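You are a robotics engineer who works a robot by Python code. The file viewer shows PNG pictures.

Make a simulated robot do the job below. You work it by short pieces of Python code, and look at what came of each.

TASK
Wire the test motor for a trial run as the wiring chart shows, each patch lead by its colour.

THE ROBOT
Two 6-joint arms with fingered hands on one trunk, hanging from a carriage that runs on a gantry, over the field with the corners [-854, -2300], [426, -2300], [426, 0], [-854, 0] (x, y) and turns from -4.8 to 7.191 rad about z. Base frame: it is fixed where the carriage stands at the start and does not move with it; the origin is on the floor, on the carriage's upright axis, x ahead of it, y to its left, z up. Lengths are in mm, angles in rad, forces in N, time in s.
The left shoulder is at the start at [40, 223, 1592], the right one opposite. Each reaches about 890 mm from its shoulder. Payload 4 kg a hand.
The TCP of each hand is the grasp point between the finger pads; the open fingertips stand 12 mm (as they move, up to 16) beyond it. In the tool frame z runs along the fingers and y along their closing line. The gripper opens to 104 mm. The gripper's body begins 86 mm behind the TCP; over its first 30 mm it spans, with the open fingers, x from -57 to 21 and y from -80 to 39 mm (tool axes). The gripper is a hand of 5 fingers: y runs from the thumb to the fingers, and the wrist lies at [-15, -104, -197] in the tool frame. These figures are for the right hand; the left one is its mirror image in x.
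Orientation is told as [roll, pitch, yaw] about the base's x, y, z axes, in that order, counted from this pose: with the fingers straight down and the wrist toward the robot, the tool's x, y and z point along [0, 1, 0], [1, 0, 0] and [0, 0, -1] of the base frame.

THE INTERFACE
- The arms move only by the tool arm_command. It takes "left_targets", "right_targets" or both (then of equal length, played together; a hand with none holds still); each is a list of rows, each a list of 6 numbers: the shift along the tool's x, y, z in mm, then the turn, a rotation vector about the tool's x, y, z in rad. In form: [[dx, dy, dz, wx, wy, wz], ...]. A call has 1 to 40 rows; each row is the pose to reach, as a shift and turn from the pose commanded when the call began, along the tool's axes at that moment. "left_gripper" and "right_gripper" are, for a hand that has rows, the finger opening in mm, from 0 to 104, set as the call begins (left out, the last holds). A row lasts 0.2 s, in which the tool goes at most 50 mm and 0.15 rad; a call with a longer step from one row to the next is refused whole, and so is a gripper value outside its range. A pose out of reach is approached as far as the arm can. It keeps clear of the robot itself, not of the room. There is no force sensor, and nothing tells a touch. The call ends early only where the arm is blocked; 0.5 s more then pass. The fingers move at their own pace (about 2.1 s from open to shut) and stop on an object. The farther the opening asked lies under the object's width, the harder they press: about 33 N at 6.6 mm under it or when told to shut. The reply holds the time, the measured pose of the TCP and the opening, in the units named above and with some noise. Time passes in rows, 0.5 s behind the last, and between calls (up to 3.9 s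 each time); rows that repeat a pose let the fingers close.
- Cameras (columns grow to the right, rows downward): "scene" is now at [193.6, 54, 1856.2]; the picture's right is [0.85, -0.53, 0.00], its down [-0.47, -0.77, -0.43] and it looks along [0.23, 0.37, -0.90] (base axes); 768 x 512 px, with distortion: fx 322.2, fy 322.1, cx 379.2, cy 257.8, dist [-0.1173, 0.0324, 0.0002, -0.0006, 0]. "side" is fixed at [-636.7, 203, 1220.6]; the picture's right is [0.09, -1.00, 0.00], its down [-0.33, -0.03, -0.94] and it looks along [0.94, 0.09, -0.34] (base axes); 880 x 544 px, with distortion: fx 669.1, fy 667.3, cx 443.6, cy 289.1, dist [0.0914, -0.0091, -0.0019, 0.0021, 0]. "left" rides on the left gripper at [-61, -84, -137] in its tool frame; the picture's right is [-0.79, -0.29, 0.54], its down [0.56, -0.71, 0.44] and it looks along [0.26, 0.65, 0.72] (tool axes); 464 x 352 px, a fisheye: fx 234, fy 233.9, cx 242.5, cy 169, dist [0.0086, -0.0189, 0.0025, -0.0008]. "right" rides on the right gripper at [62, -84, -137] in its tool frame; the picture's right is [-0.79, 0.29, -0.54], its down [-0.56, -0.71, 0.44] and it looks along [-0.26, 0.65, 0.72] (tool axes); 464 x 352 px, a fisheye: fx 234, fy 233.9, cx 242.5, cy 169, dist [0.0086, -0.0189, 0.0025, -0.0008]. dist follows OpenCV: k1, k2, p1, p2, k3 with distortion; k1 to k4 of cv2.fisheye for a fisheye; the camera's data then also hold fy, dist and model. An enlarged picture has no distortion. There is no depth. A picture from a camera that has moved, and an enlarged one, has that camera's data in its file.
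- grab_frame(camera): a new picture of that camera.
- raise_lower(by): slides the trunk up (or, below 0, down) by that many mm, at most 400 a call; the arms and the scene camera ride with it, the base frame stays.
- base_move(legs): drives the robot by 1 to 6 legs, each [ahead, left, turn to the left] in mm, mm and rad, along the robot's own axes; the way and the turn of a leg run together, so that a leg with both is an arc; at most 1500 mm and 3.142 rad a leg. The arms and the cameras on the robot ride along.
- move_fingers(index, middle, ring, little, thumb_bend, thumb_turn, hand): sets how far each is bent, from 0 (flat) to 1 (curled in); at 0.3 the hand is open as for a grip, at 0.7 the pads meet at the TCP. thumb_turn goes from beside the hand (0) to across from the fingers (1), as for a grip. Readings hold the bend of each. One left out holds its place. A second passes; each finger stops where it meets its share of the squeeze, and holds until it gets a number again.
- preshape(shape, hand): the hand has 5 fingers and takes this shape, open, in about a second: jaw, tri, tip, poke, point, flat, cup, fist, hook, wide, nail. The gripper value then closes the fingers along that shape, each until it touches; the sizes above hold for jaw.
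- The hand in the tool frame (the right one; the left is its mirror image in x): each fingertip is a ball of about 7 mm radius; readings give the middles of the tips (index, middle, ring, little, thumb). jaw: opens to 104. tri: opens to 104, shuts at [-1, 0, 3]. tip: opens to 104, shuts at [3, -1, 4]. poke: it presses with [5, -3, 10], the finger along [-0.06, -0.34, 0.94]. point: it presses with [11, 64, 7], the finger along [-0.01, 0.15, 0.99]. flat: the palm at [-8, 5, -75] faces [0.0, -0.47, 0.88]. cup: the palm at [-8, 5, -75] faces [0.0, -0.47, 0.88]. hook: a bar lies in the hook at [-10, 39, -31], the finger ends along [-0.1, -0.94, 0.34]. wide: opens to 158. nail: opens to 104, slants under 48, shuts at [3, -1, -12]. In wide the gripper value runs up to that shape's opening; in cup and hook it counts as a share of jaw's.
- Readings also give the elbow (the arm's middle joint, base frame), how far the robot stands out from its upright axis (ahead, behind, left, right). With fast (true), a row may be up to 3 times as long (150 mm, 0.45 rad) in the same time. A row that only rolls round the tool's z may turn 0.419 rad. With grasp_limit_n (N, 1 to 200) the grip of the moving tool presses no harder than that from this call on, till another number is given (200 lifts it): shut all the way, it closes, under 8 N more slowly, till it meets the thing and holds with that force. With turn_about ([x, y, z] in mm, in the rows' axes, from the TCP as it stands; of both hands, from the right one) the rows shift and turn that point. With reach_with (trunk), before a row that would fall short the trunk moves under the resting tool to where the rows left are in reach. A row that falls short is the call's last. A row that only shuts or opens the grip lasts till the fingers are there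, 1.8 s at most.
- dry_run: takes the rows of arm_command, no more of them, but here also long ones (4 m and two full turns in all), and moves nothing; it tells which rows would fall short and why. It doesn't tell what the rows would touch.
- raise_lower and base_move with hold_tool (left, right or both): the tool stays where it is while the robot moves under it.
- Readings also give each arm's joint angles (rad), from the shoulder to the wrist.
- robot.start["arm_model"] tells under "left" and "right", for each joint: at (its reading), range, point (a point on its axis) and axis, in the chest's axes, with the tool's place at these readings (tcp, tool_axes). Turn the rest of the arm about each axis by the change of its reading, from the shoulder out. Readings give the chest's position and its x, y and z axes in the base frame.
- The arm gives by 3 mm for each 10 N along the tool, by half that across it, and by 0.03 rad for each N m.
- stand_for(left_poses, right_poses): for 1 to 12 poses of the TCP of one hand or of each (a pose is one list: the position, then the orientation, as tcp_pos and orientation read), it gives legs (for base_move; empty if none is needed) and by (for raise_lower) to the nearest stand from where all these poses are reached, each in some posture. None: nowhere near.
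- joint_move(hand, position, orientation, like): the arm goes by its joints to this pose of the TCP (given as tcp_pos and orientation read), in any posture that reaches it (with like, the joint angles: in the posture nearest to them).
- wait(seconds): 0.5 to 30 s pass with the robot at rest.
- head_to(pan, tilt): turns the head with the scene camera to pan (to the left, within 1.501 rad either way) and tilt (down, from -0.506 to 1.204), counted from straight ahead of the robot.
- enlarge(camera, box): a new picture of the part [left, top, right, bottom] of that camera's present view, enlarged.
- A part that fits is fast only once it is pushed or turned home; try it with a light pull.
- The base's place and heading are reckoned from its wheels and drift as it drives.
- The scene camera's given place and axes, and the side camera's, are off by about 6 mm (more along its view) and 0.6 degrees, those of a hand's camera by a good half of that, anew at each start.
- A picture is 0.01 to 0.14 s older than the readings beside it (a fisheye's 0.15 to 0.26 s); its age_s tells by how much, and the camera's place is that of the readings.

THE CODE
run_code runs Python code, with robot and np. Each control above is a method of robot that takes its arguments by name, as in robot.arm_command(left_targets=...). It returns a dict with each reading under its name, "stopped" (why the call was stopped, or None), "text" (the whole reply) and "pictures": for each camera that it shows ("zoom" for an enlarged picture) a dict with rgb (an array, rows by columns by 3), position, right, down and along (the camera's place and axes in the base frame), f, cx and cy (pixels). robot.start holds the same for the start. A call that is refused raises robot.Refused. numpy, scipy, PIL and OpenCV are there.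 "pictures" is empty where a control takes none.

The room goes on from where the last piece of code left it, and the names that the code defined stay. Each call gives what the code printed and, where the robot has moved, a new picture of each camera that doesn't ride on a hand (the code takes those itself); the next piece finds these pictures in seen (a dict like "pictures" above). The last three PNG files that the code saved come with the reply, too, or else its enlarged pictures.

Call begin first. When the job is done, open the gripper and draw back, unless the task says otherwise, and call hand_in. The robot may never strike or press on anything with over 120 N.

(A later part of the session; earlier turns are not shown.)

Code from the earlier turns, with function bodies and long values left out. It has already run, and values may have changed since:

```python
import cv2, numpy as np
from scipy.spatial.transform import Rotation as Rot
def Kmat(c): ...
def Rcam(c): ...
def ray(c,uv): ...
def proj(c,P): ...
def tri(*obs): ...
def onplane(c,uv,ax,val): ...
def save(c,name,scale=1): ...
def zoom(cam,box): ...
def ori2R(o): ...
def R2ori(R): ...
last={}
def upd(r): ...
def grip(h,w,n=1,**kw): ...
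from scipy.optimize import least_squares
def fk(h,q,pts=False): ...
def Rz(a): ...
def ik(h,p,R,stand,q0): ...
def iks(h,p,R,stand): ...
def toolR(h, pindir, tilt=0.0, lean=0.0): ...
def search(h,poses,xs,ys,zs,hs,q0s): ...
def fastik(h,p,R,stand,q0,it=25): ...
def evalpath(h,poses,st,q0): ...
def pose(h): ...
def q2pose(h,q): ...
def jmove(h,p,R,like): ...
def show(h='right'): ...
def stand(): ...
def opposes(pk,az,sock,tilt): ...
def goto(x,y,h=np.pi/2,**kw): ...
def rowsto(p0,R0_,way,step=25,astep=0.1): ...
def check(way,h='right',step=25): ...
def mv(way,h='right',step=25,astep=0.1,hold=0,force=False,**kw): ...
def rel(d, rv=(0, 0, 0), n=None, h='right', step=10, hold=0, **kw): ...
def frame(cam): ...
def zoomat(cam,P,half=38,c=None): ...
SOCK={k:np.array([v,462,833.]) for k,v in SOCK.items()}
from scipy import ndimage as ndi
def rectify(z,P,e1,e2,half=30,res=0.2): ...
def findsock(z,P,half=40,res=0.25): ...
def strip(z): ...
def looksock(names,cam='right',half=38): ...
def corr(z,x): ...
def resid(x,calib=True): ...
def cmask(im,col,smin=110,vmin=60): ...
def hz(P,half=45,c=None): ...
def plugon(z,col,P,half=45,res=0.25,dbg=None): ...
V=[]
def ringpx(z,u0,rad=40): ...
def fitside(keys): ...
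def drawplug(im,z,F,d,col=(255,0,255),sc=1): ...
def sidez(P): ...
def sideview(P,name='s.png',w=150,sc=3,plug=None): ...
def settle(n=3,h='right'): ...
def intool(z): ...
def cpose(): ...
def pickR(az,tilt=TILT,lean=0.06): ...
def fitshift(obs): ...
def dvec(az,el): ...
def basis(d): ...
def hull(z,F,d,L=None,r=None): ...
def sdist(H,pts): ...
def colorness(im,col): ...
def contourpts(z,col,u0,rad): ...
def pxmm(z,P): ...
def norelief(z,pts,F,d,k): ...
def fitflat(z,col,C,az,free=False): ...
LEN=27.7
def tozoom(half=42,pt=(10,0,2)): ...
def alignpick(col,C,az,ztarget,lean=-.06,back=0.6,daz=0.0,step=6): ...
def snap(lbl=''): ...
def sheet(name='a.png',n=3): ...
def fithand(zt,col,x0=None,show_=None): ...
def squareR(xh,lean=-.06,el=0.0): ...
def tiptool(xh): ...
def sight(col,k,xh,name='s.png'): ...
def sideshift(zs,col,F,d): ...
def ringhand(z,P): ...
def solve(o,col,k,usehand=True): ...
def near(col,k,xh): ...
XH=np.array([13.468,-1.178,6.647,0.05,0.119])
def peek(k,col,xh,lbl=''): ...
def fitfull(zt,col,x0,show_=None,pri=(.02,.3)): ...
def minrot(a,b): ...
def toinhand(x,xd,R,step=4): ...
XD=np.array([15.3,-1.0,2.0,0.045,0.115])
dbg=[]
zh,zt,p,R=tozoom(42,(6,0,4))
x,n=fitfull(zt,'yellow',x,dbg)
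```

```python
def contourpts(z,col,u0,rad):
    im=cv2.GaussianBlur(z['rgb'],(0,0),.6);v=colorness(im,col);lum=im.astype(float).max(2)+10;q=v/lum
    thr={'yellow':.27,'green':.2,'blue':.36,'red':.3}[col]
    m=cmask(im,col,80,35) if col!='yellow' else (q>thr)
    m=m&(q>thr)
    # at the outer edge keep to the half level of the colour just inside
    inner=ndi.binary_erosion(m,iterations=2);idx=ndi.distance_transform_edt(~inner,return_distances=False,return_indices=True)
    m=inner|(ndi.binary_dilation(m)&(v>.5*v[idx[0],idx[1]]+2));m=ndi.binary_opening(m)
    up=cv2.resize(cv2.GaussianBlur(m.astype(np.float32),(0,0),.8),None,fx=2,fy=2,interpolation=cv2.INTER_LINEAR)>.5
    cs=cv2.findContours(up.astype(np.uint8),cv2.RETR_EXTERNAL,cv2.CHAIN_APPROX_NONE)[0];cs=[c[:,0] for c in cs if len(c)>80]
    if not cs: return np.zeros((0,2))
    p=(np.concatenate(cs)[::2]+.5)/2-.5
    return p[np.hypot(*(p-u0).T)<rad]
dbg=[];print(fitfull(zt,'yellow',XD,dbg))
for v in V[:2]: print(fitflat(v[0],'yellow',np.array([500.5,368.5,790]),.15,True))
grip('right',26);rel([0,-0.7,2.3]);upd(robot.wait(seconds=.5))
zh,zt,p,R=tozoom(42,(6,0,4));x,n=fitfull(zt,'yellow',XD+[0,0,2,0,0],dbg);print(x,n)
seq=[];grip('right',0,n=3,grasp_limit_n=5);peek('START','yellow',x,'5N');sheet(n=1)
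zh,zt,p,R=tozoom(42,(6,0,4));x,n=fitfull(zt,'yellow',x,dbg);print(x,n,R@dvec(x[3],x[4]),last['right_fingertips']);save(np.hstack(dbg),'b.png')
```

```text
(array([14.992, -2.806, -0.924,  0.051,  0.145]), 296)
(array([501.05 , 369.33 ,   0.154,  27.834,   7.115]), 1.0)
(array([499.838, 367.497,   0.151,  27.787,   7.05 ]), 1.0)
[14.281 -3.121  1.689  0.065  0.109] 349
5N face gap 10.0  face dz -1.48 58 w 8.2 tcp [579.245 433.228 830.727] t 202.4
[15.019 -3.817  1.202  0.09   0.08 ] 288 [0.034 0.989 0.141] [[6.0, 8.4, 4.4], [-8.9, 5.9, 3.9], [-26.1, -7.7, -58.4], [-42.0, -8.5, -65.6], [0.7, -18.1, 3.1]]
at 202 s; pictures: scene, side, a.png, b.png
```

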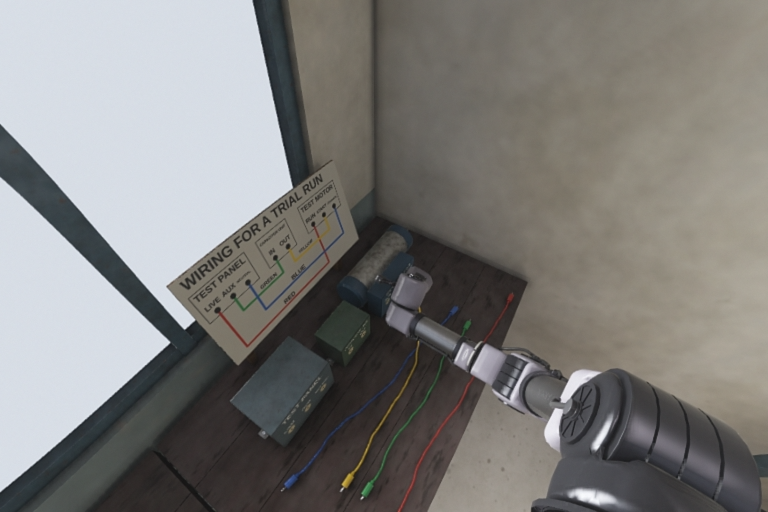

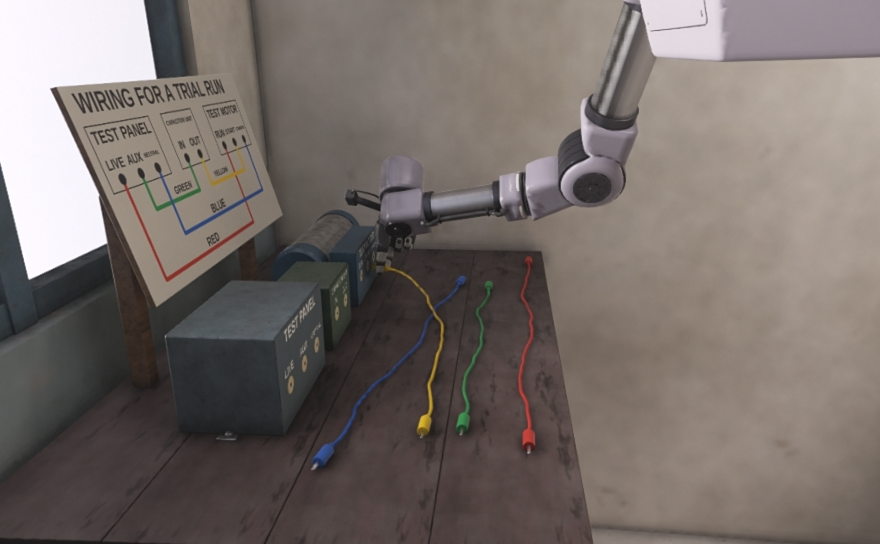

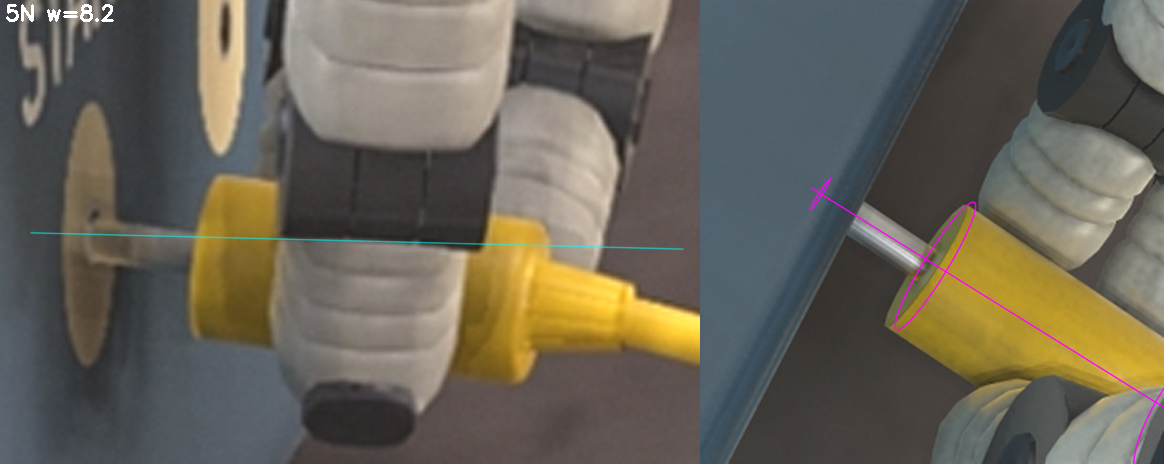

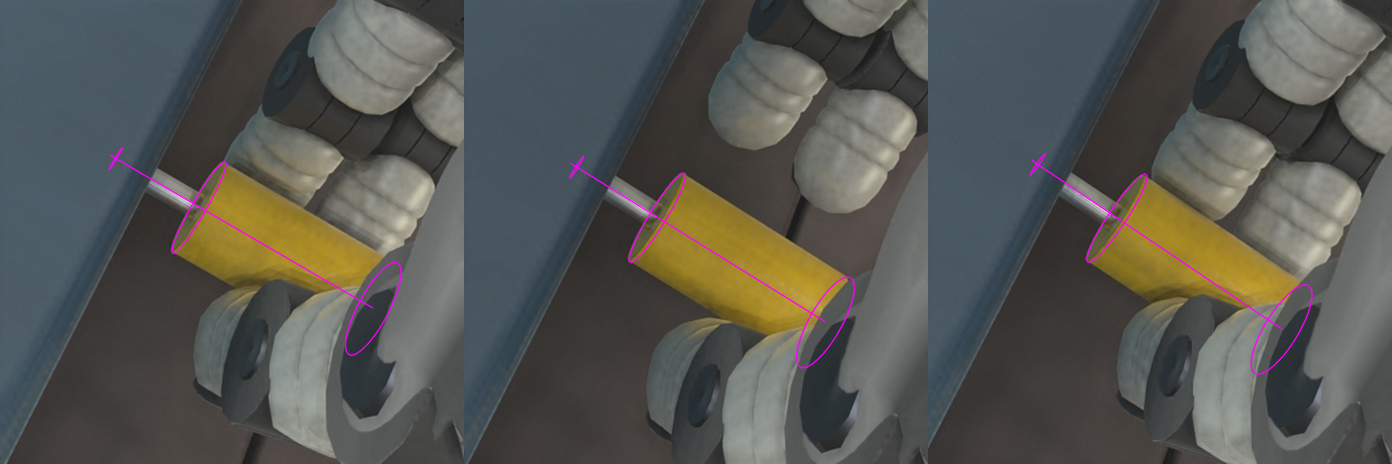

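```python
def level(x,R,d):
    rv=minrot(np.array(d)/np.linalg.norm(d),np.array([0,1.,0]));a=R@(x[:3]+12.5*dvec(x[3],x[4]));dp=a-Rot.from_rotvec(rv).apply(a)
    print('level',dp,rv);rel(dp,rv,n=3)
seq=[];level(x,R,[0.025,0.995,0.11]);peek('START','yellow',x,'level')
grip('right',0,n=2,grasp_limit_n=18);rel([0,6,0],step=2);peek('START','yellow',x,'+6');sheet(n=1)
```

```text
level [ 0.68  -0.11   2.992] [-0.11   0.     0.025]
level face gap 10.7  face dz 0.18 57 w 7.8 tcp [580.653 432.842 835.527] t 203.5
+6 face gap 6.8  face dz -0.35 58 w 4.0 tcp [580.301 437.81  833.657] t 205.5
at 205 s; pictures: scene, side, a.png
```

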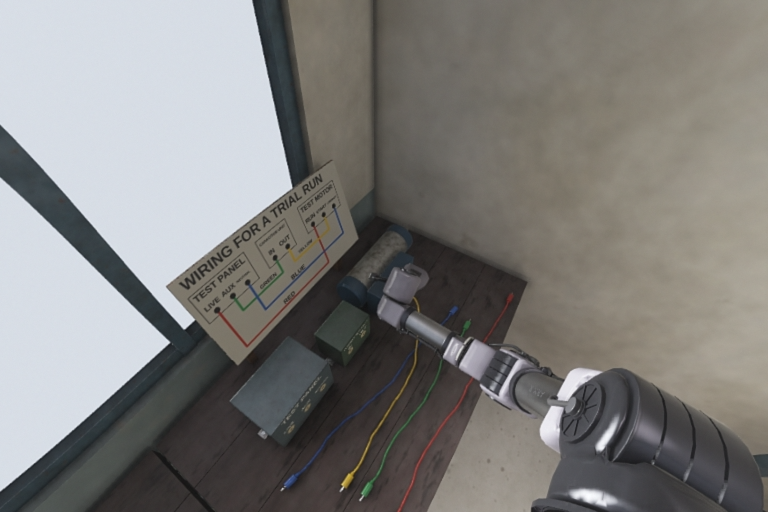

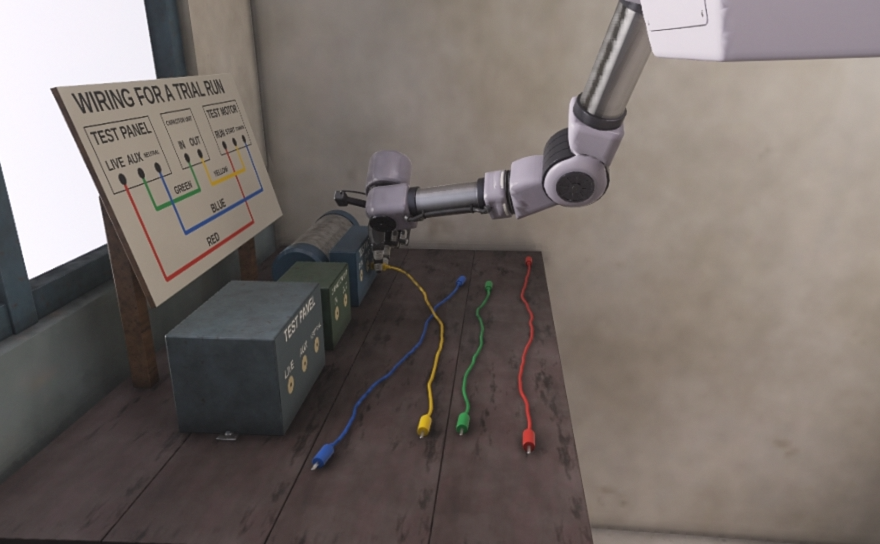

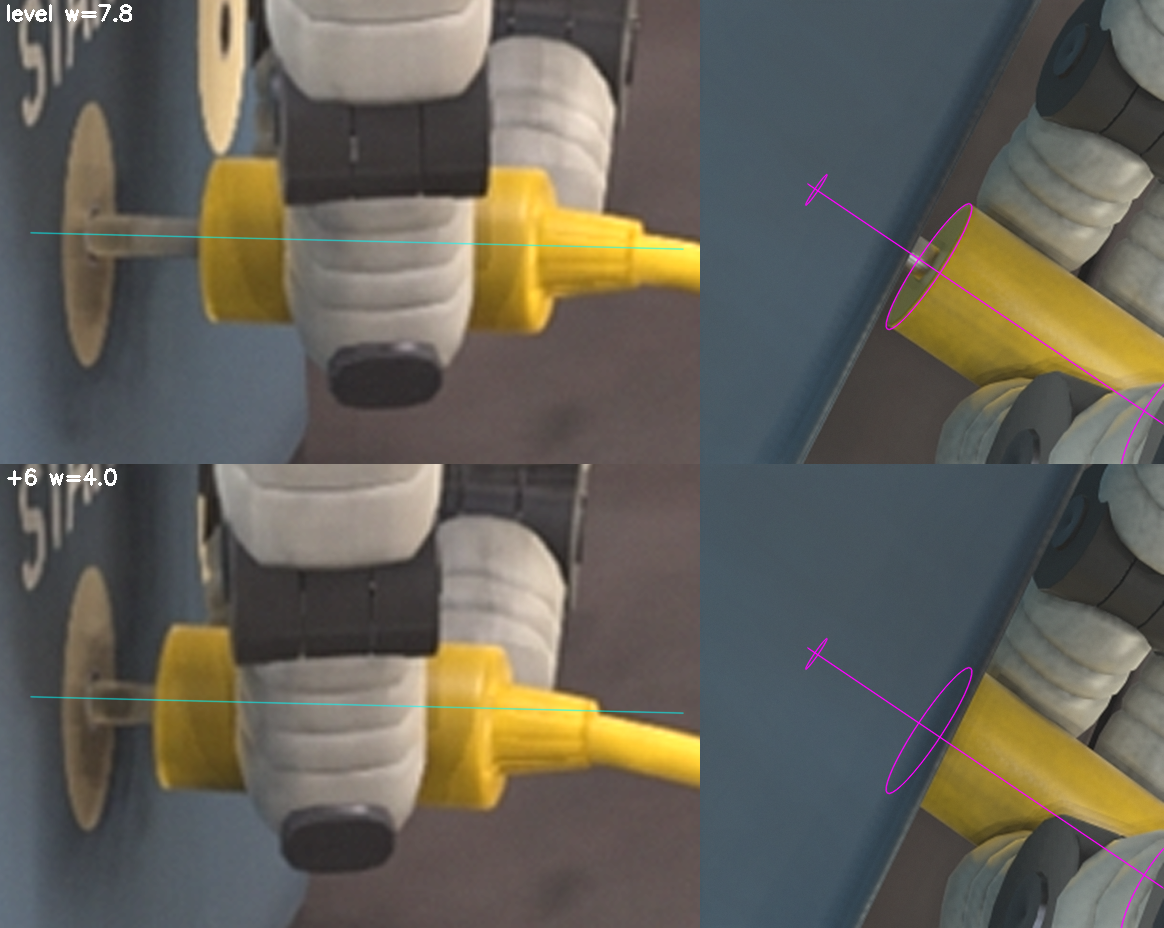

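```python
seq=[];rel([0,4,0.7],step=2);peek('START','yellow',x,'+4')
rel([0,4,0.2],step=2);peek('START','yellow',x,'+8');sheet(n=1)
```

```text
+4 face gap 6.1  face dz -0.35 61 w 4.4 tcp [580.074 439.096 833.232] t 206.2
+8 face gap 5.0  face dz -0.41 55 w 4.3 tcp [580.532 439.707 833.284] t 207.1
at 207 s; pictures: scene, side, a.png
```

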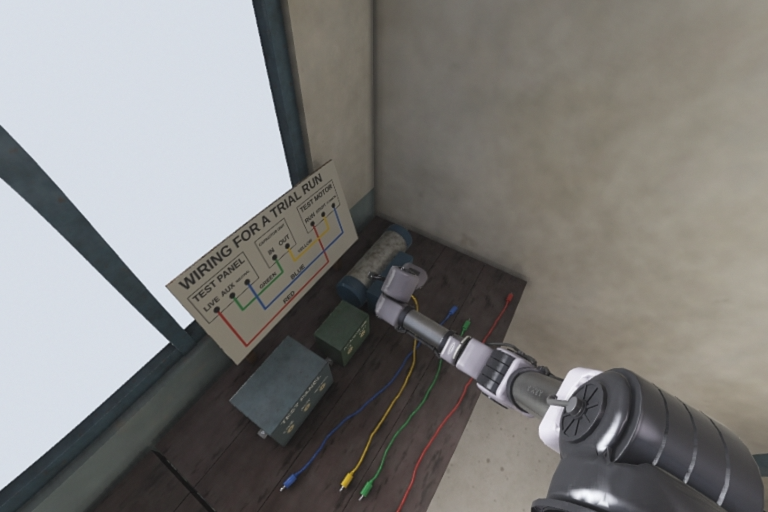

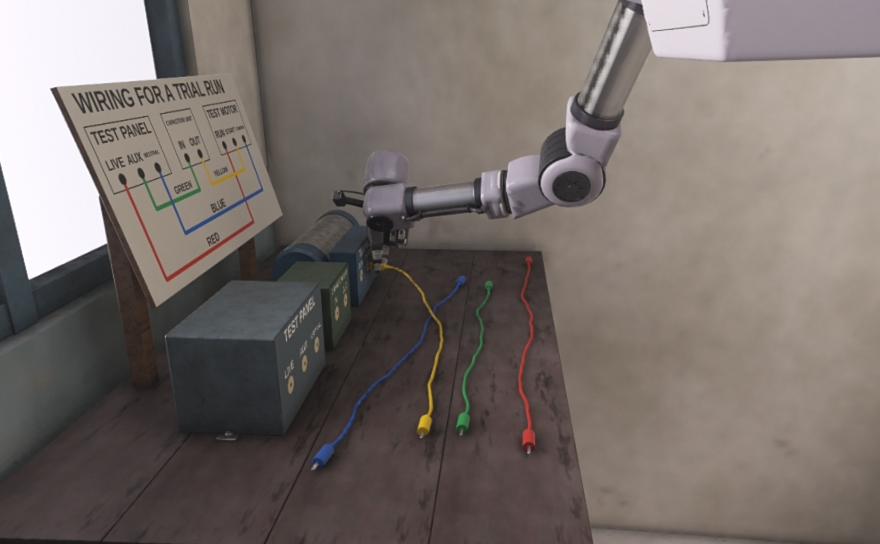

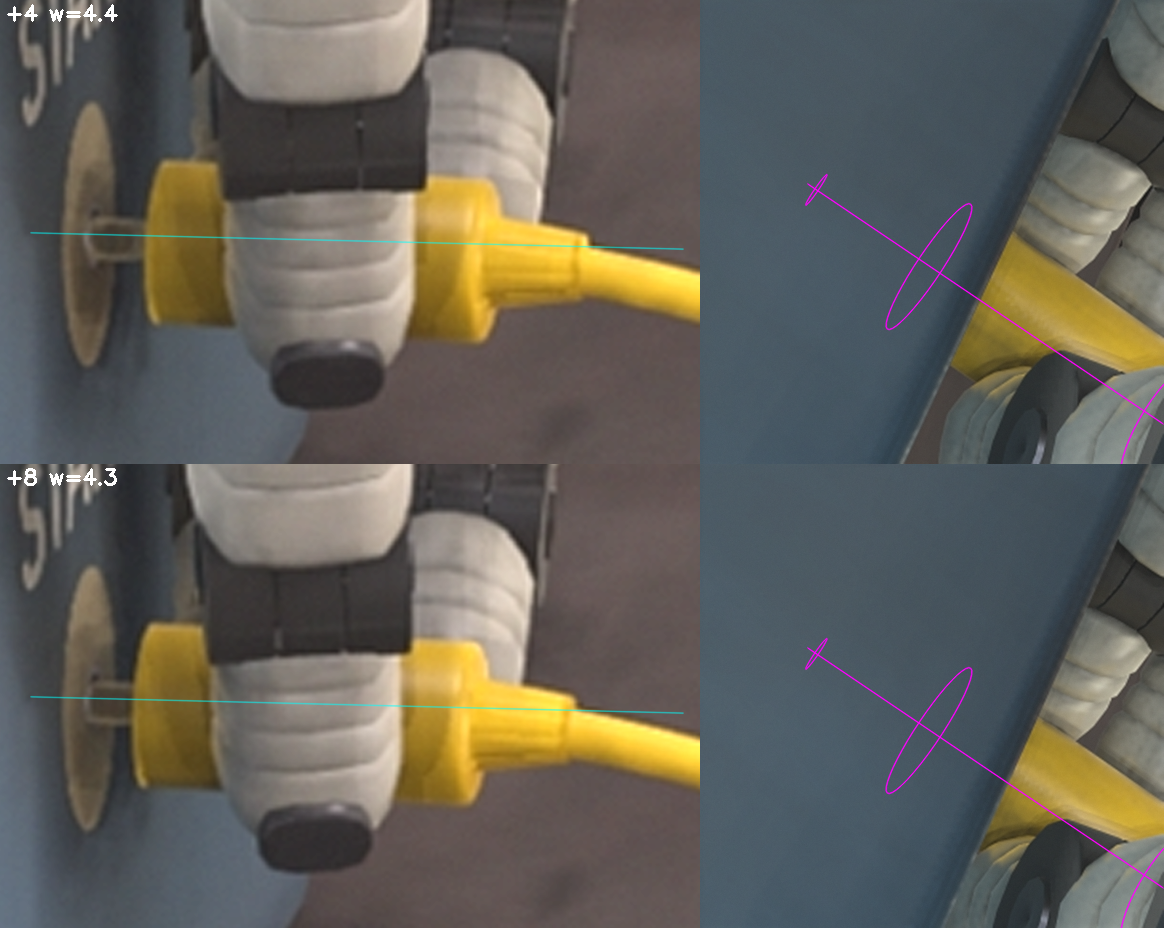

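```python
show();print(last['right_fingertips'])
seq=[];rel([0,0,1.2]);peek('START','yellow',x,'up');show()
rel([0,3,0],step=1.5);peek('START','yellow',x,'+3');show();sheet(n=1)
z=sidez(SOCK['START']+[0,-15,40]);save(z,'b.png',1.3)
```

```text
right [581.0, 440.1, 834.0] [0.098, -0.066, 0.081] w 4.3 q [0.14, 0.475, 0.0, 1.227, -0.243, -1.208, 1.555] st [ -23.3     -4.4   1358.8      1.565] t 207.1
[[5.9, 7.2, 4.2], [-10.6, 5.2, 4.2], [-27.4, -5.5, -65.2], [-42.9, -6.8, -70.2], [-1.5, -17.4, 2.9]]
up face gap 4.7  face dz -0.45 49 w 4.3 tcp [580.429 439.982 833.718] t 207.5
right [580.9, 440.4, 834.4] [0.096, -0.066, 0.081] w 4.3 q [0.14, 0.473, 0.0, 1.227, -0.243, -1.21, 1.555] st [ -23.3     -4.4   1358.7      1.565] t 207.5
+3 face gap 3.9  face dz -0.09 59 w 4.3 tcp [581.647 441.896 834.544] t 208.3
right [582.2, 442.5, 834.1] [0.093, -0.067, 0.079] w 4.3 q [0.148, 0.471, 0.0, 1.218, -0.244, -1.21, 1.552] st [ -23.3     -4.8   1358.7      1.565] t 208.3
at 208 s; pictures: scene, side, a.png, b.png
```

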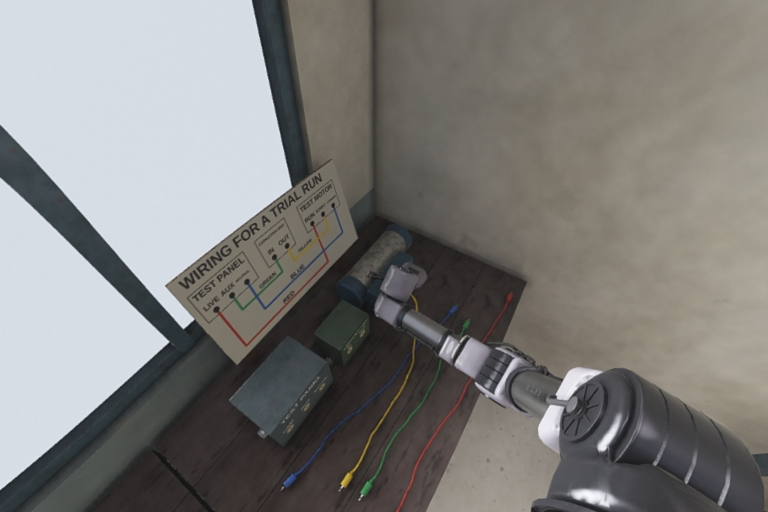

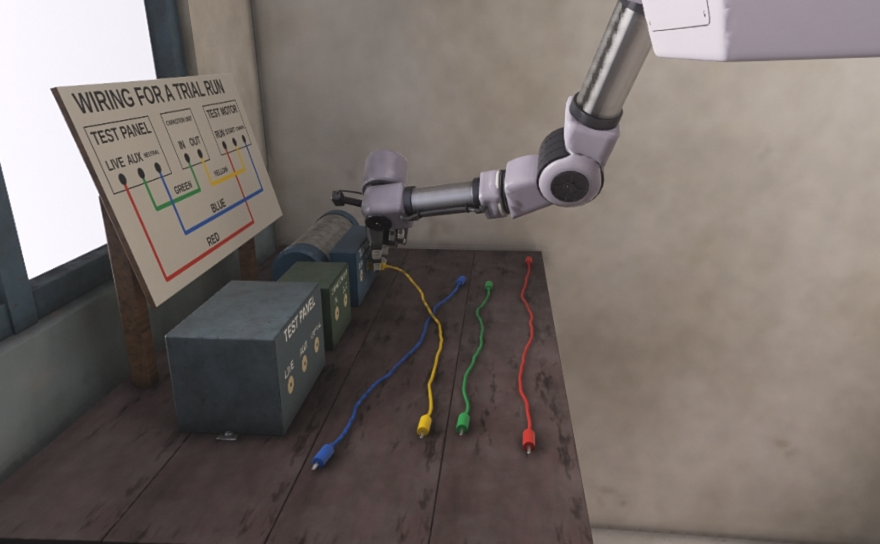

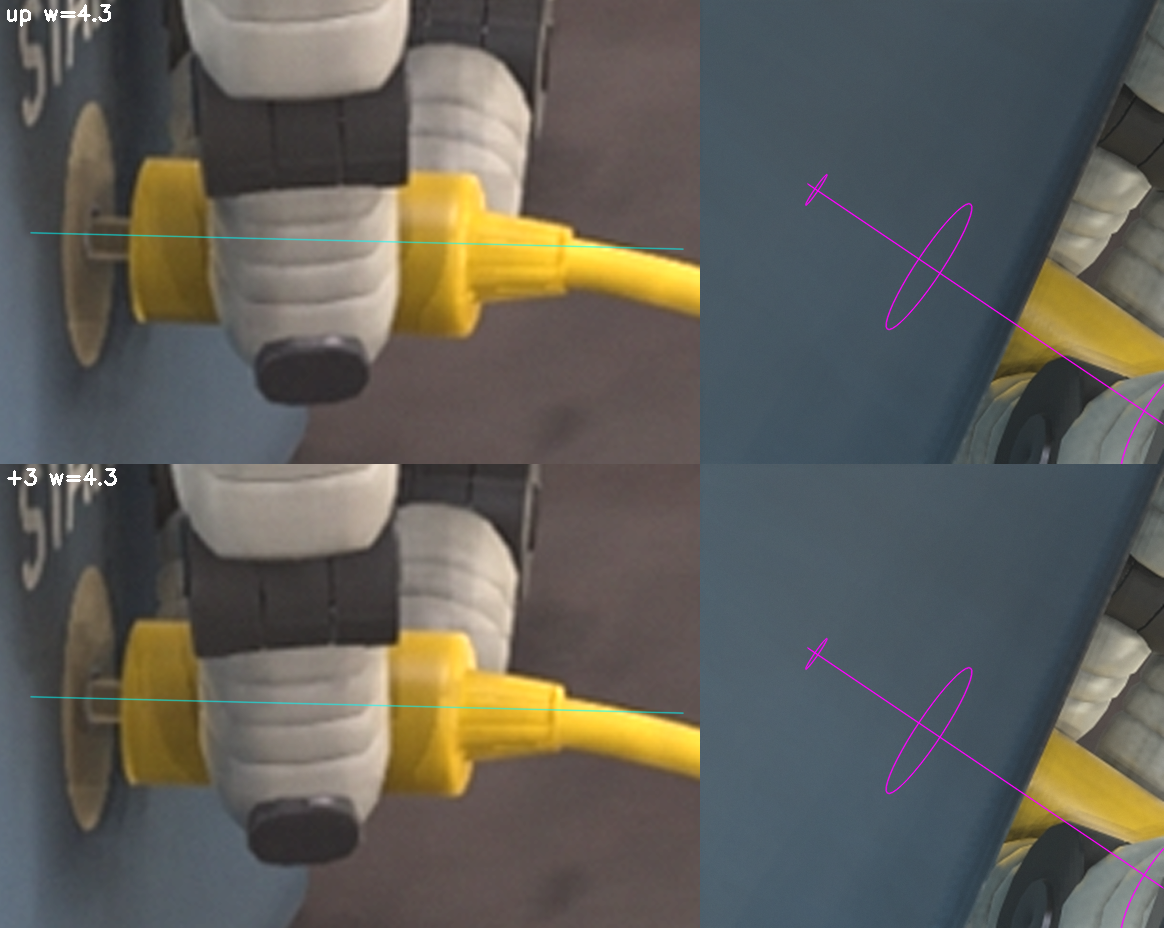

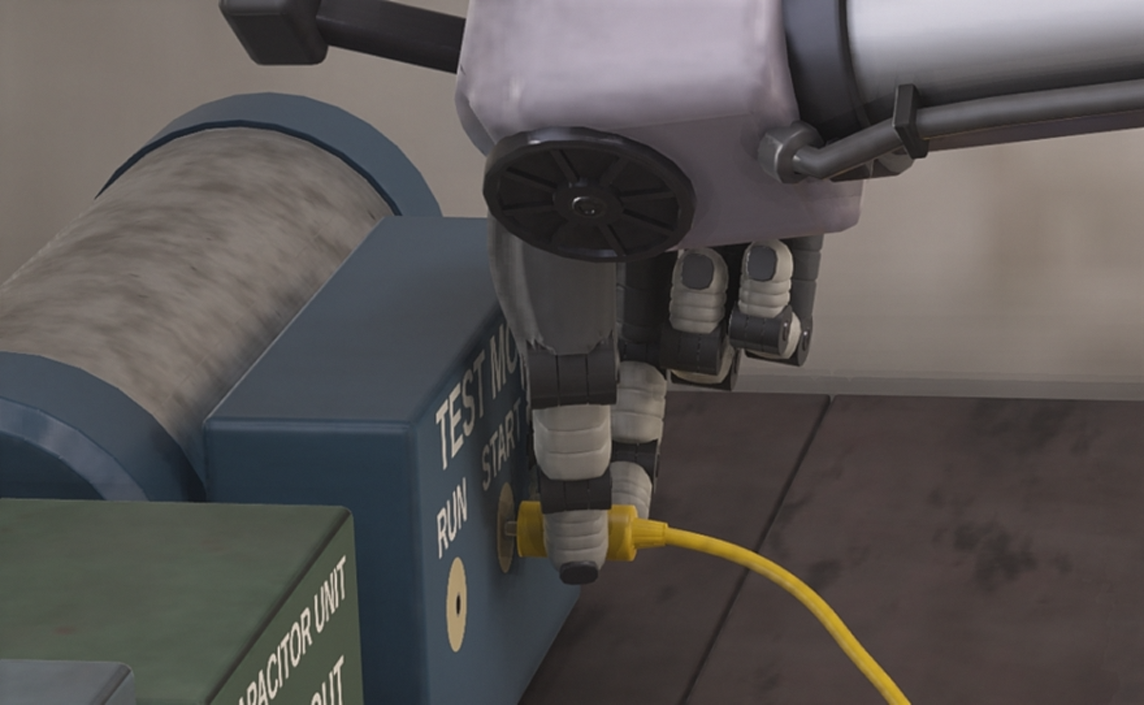

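```python
RAD=7.05
seq=[];rel([0,-7,0],step=3);peek('START','yellow',x,'unload');show()
grip('right',28);upd(robot.wait(seconds=.5));p,R=cpose();print(p)
Rd=toolR('right',np.pi/2-0.02,0.2,0.0);rel([-2.5,-4,0],Rot.from_matrix(Rd@R.T).as_rotvec());upd(robot.wait(seconds=.5));show()
dbg=[];zh,zt,p,R=tozoom(42,(6,0,4));x,n=fitfull(zt,'yellow',[19,-1,5,0,.2],dbg);print(x,n,p+R@x[:3],R@dvec(x[3],x[4]));peek('START','yellow',x,'open');sheet(n=1);save(dbg[0],'b.png',1.5)
```

```text
unload face gap 3.3  face dz 0.48 45 w 4.2 tcp [579.26 441.41 834.98] t 209.1
right [579.7, 441.5, 834.4] [0.101, -0.068, 0.082] w 4.2 q [0.131, 0.476, 0.0, 1.241, -0.237, -1.213, 1.557] st [ -24.      -4.5   1358.2      1.566] t 209.1
[577.564 442.394 835.955]
right [575.5, 440.1, 835.4] [0.198, -0.005, -0.016] w 28.9 q [0.096, 0.499, 0.0, 1.29, -0.166, -1.22, 1.688] st [ -23.2     -3.1   1358.4      1.566] t 212.7
[13.833  0.91   8.195  0.031  0.229] 331 [577.327 454.86  830.062] [ 0.047  0.998 -0.031]
open face gap 0.1  face dz 0.36 40 w 28.9 tcp [576.132 439.706 835.378] t 212.7
at 213 s; pictures: scene, side, a.png, b.png
```

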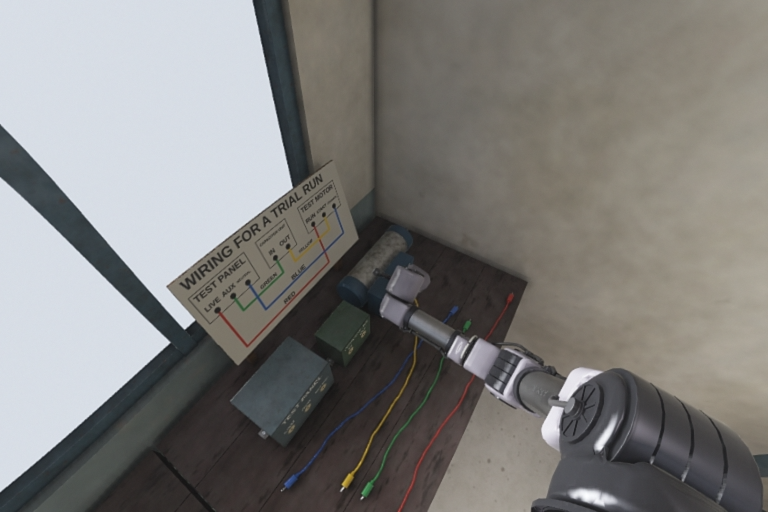

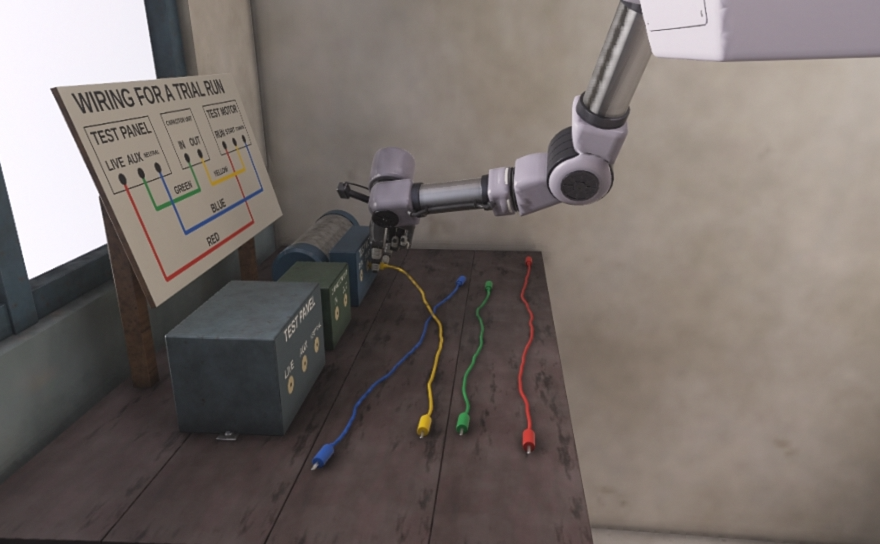

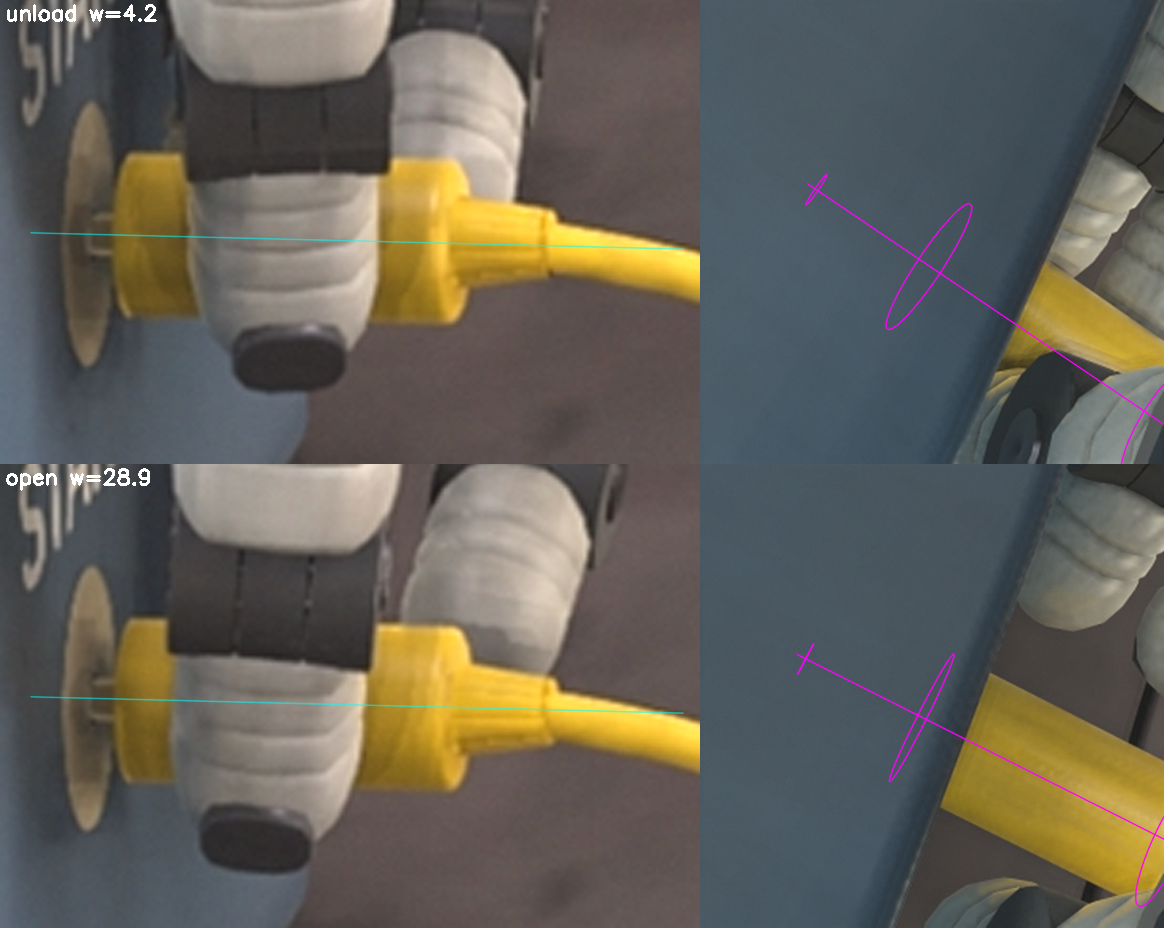

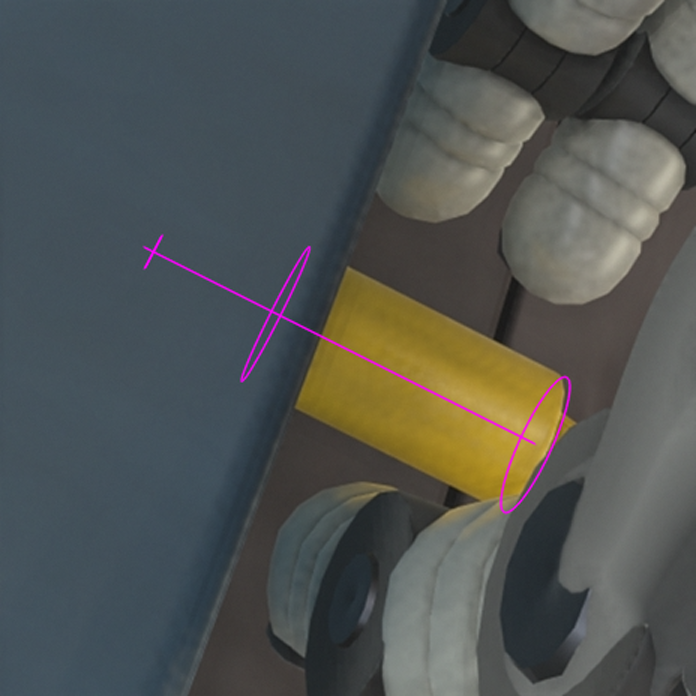

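```python
rel([1.5,-0.6,-2.9]);upd(robot.wait(seconds=.5));seq=[];XP=np.array([15,-1,5,0.0,.2])
grip('right',0,n=3,grasp_limit_n=18);peek('START','yellow',XP,'grip');show();print(last['right_fingertips'])
rel([0,4,0],step=2);peek('START','yellow',XP,'+4');show()
rel([0,3,0],step=1.5);peek('START','yellow',XP,'+7');show();sheet(n=1)
```

```text
grip face gap 3.6  face dz 0.04 54 w 7.4 tcp [577.058 438.353 835.261] t 215.5
right [579.2, 439.2, 834.6] [0.198, -0.008, -0.018] w 7.4 q [0.096, 0.501, 0.0, 1.285, -0.166, -1.215, 1.688] st [ -23.      -3.1   1358.5      1.566] t 215.5
[[5.2, 8.1, 4.0], [-10.3, 9.1, 3.2], [-26.5, -7.3, -59.4], [-41.9, -10.9, -66.6], [-0.2, -13.2, 2.6]]
+4 face gap 3.7  face dz -0.68 49 w 7.1 tcp [579.031 440.393 835.08 ] t 216.4
right [578.9, 439.8, 834.2] [0.197, -0.002, -0.018] w 7.1 q [0.105, 0.501, 0.0, 1.274, -0.161, -1.21, 1.684] st [ -23.4     -4.8   1359.3      1.565] t 216.4
+7 face gap 3.7  face dz -0.63 53 w 7.0 tcp [579.914 440.097 834.459] t 217.1
right [579.1, 440.3, 833.8] [0.196, -0.001, -0.021] w 7.0 q [0.112, 0.497, 0.0, 1.267, -0.164, -1.211, 1.682] st [ -23.2     -5.1   1359.3      1.565] t 217.1
at 217 s; pictures: scene, side, a.png
```

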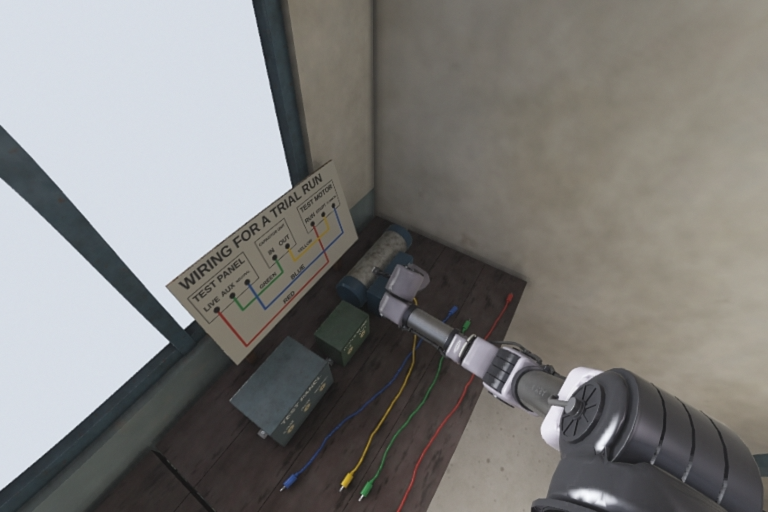

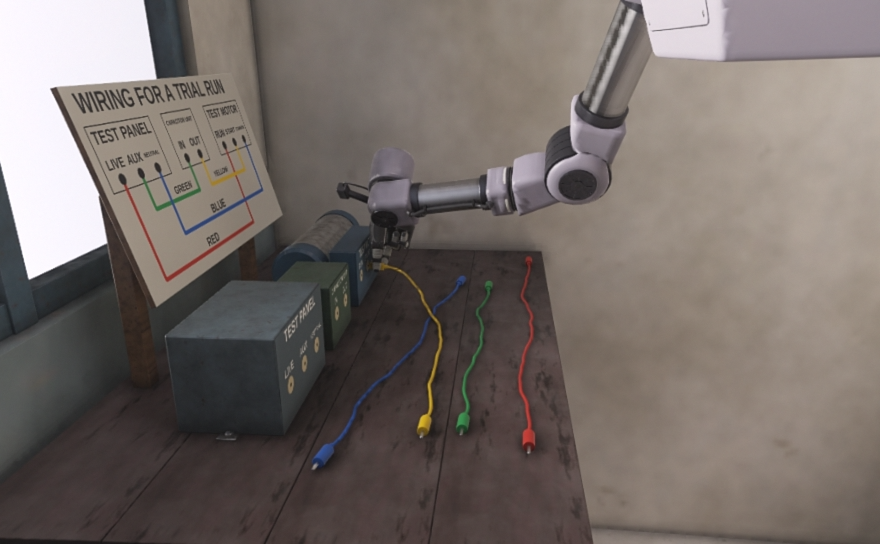

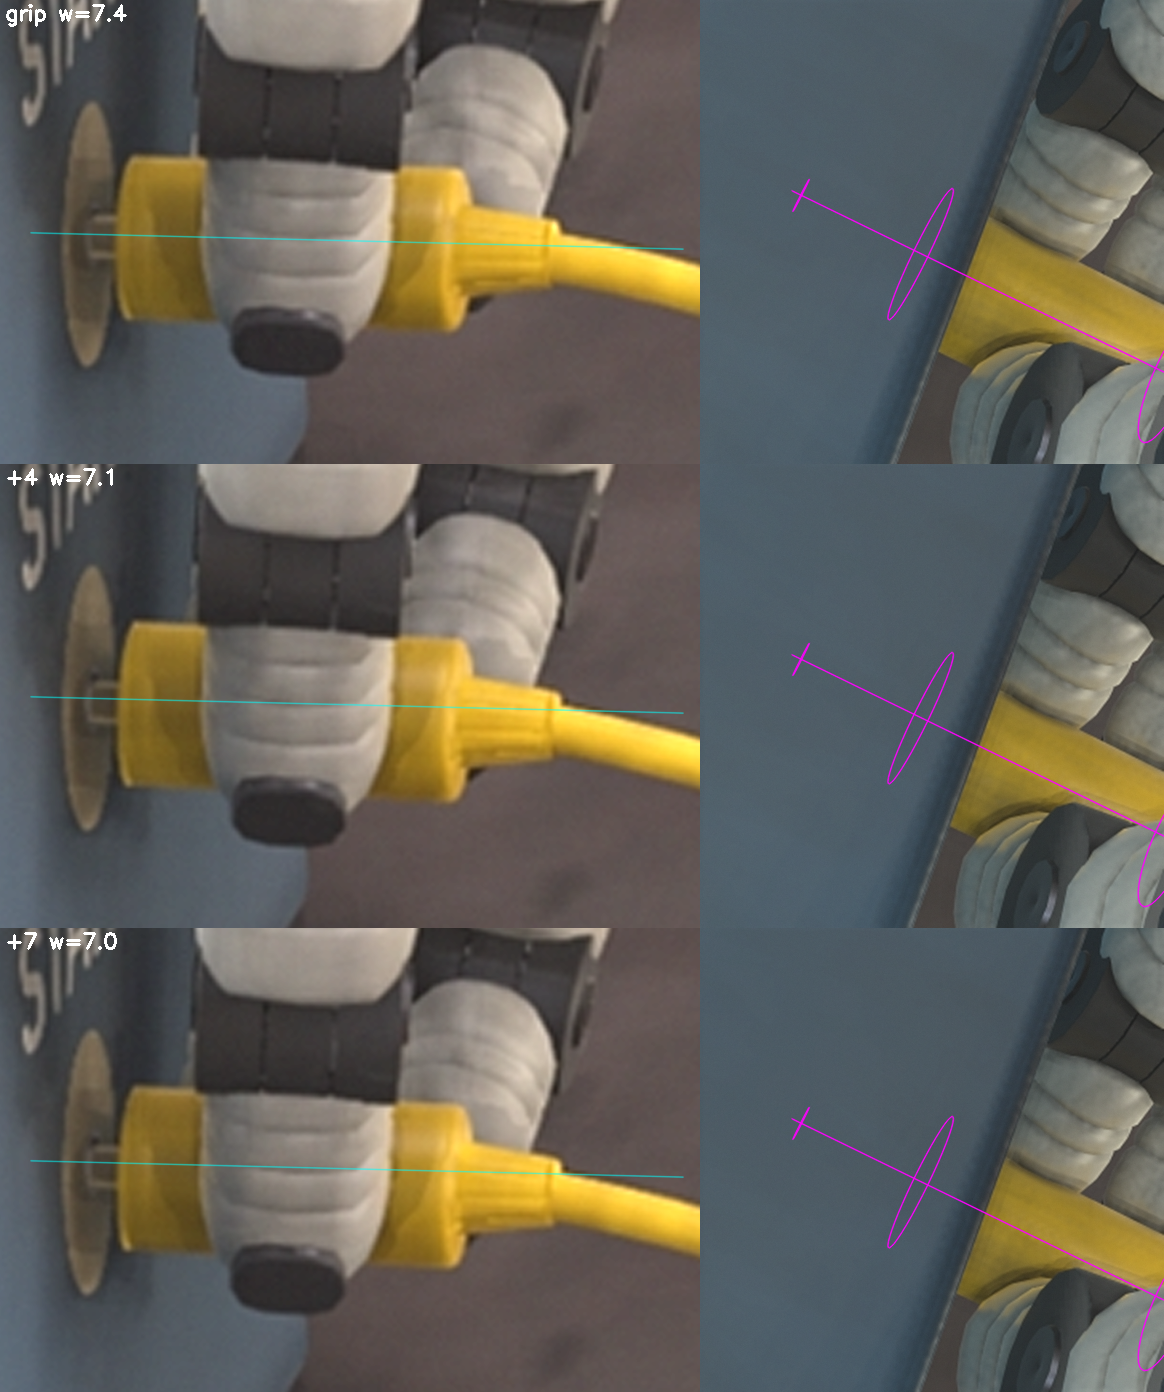

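```python
seq=[]
rel([0,0,2]);peek('START','yellow',XP,'z+2');show()
rel([-2,0,0]);peek('START','yellow',XP,'x-2');show()
rel([-1,0,1]);peek('START','yellow',XP,'x-1 z+1');show();sheet(n=1)
```

```text
z+2 face gap 3.7  face dz -0.67 56 w 6.9 tcp [579.86  440.116 834.759] t 217.5
right [579.1, 440.3, 834.0] [0.194, -0.001, -0.021] w 6.9 q [0.112, 0.499, 0.0, 1.267, -0.162, -1.213, 1.681] st [ -23.2     -5.2   1359.2      1.565] t 217.5
x-2 face gap 3.3  face dz -0.69 49 w 7.2 tcp [577.471 441.145 835.288] t 218.2
right [579.7, 440.2, 833.8] [0.196, -0.001, -0.021] w 7.2 q [0.108, 0.497, 0.0, 1.272, -0.164, -1.215, 1.682] st [ -23.2     -5.1   1359.2      1.566] t 218.2
x-1 z+1 face gap 3.0  face dz -0.49 46 w 7.3 tcp [577.483 440.076 834.857] t 218.7
right [578.9, 440.3, 834.4] [0.194, -0.003, -0.023] w 7.3 q [0.11, 0.496, 0.0, 1.276, -0.166, -1.22, 1.682] st [ -23.      -5.2   1359.2      1.565] t 218.7
at 219 s; pictures: scene, side, a.png
```

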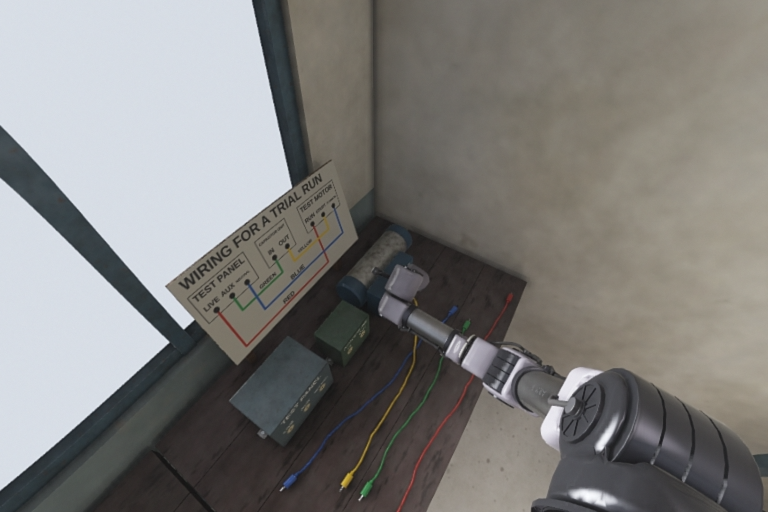

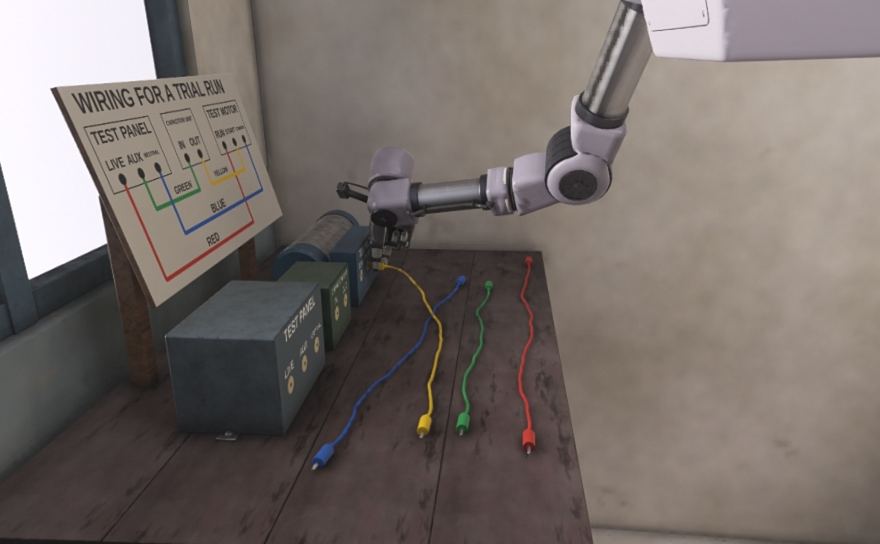

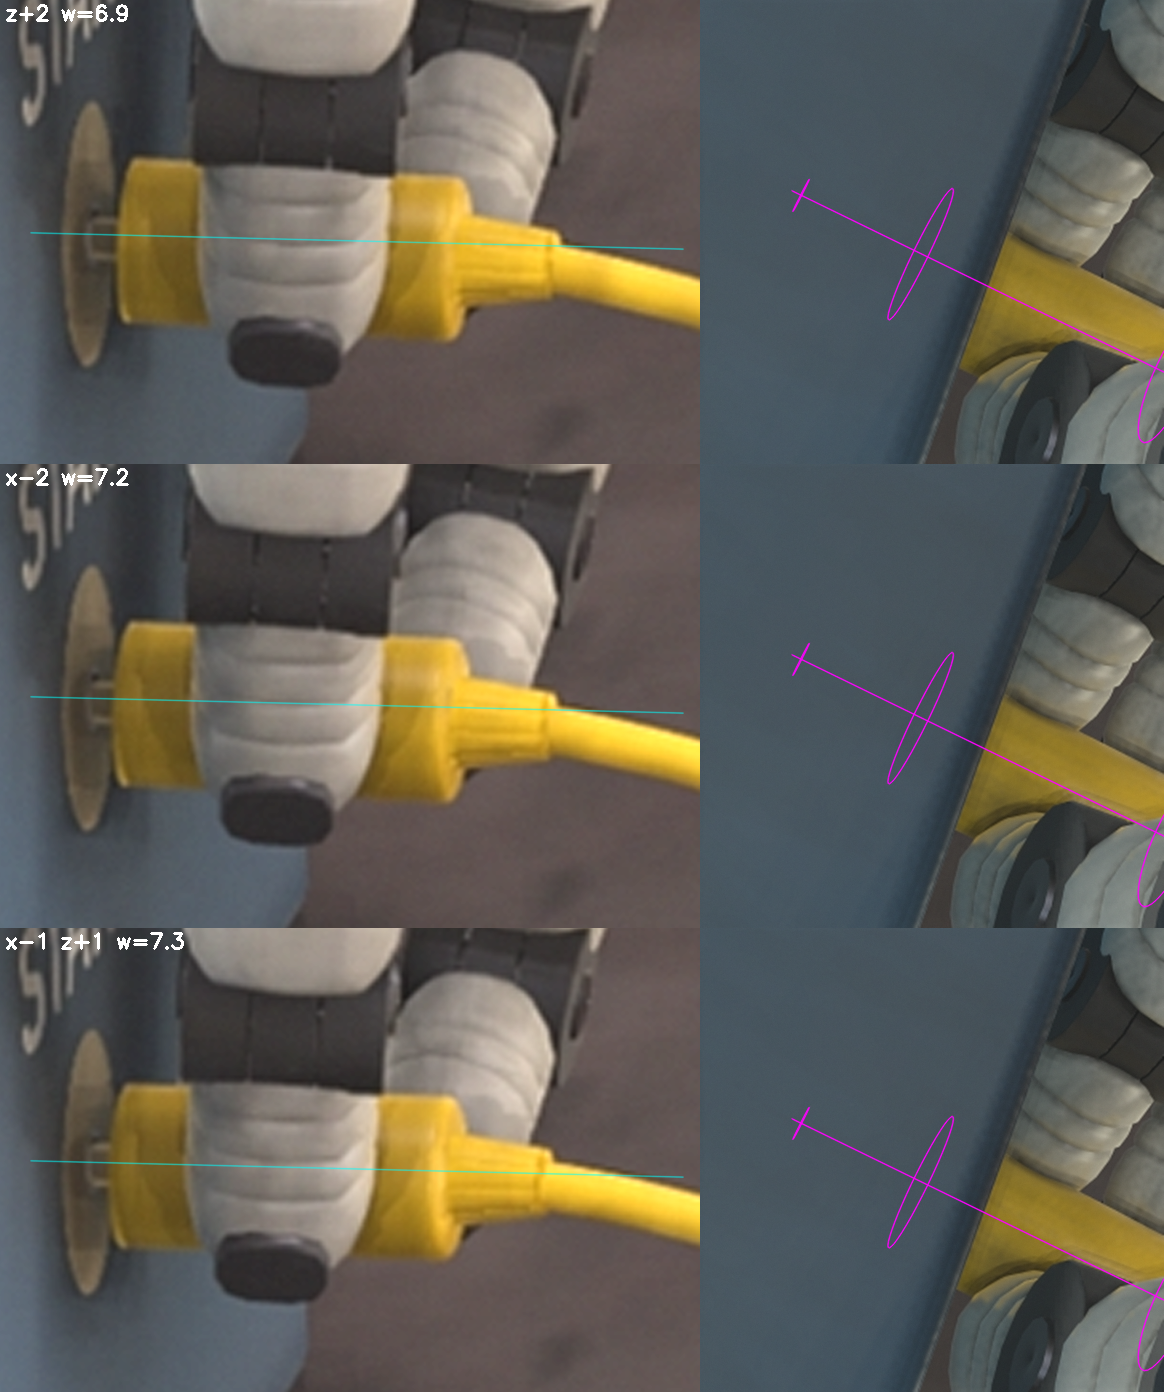

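```python
def wiggle(center=(0,0),amp=2.0,push=0.0,turns=2,per=6):
    _,R=pose('right');rows=[];N=turns*per
    for i in range(1,N+1):
        s=min(1,i/3);a=2*np.pi*i/per;A=amp*(1 if i<=N-per else .6)
        dw=np.array([center[0]*s+A*np.cos(a),push*i/N,center[1]*s+A*np.sin(a)]);rows.append([float(v) for v in R.T@dw]+[0,0,0])
    rows.append([float(v) for v in R.T@np.array([center[0],push,center[1]])]+[0,0,0])
    return upd(robot.arm_command(right_targets=rows))
seq=[];wiggle((-1,1),2.0,2.0);peek('START','yellow',XP,'wiggle');show();sheet(n=1)
```

```text
wiggle face gap 2.2  face dz -0.39 57 w 7.1 tcp [577.477 440.057 836.101] t 221.5
right [576.8, 442.1, 836.1] [0.192, -0.005, -0.019] w 7.1 q [0.113, 0.492, 0.0, 1.272, -0.169, -1.222, 1.681] st [ -23.1     -5.7   1358.5      1.565] t 221.5
at 222 s; pictures: scene, side, a.png
```

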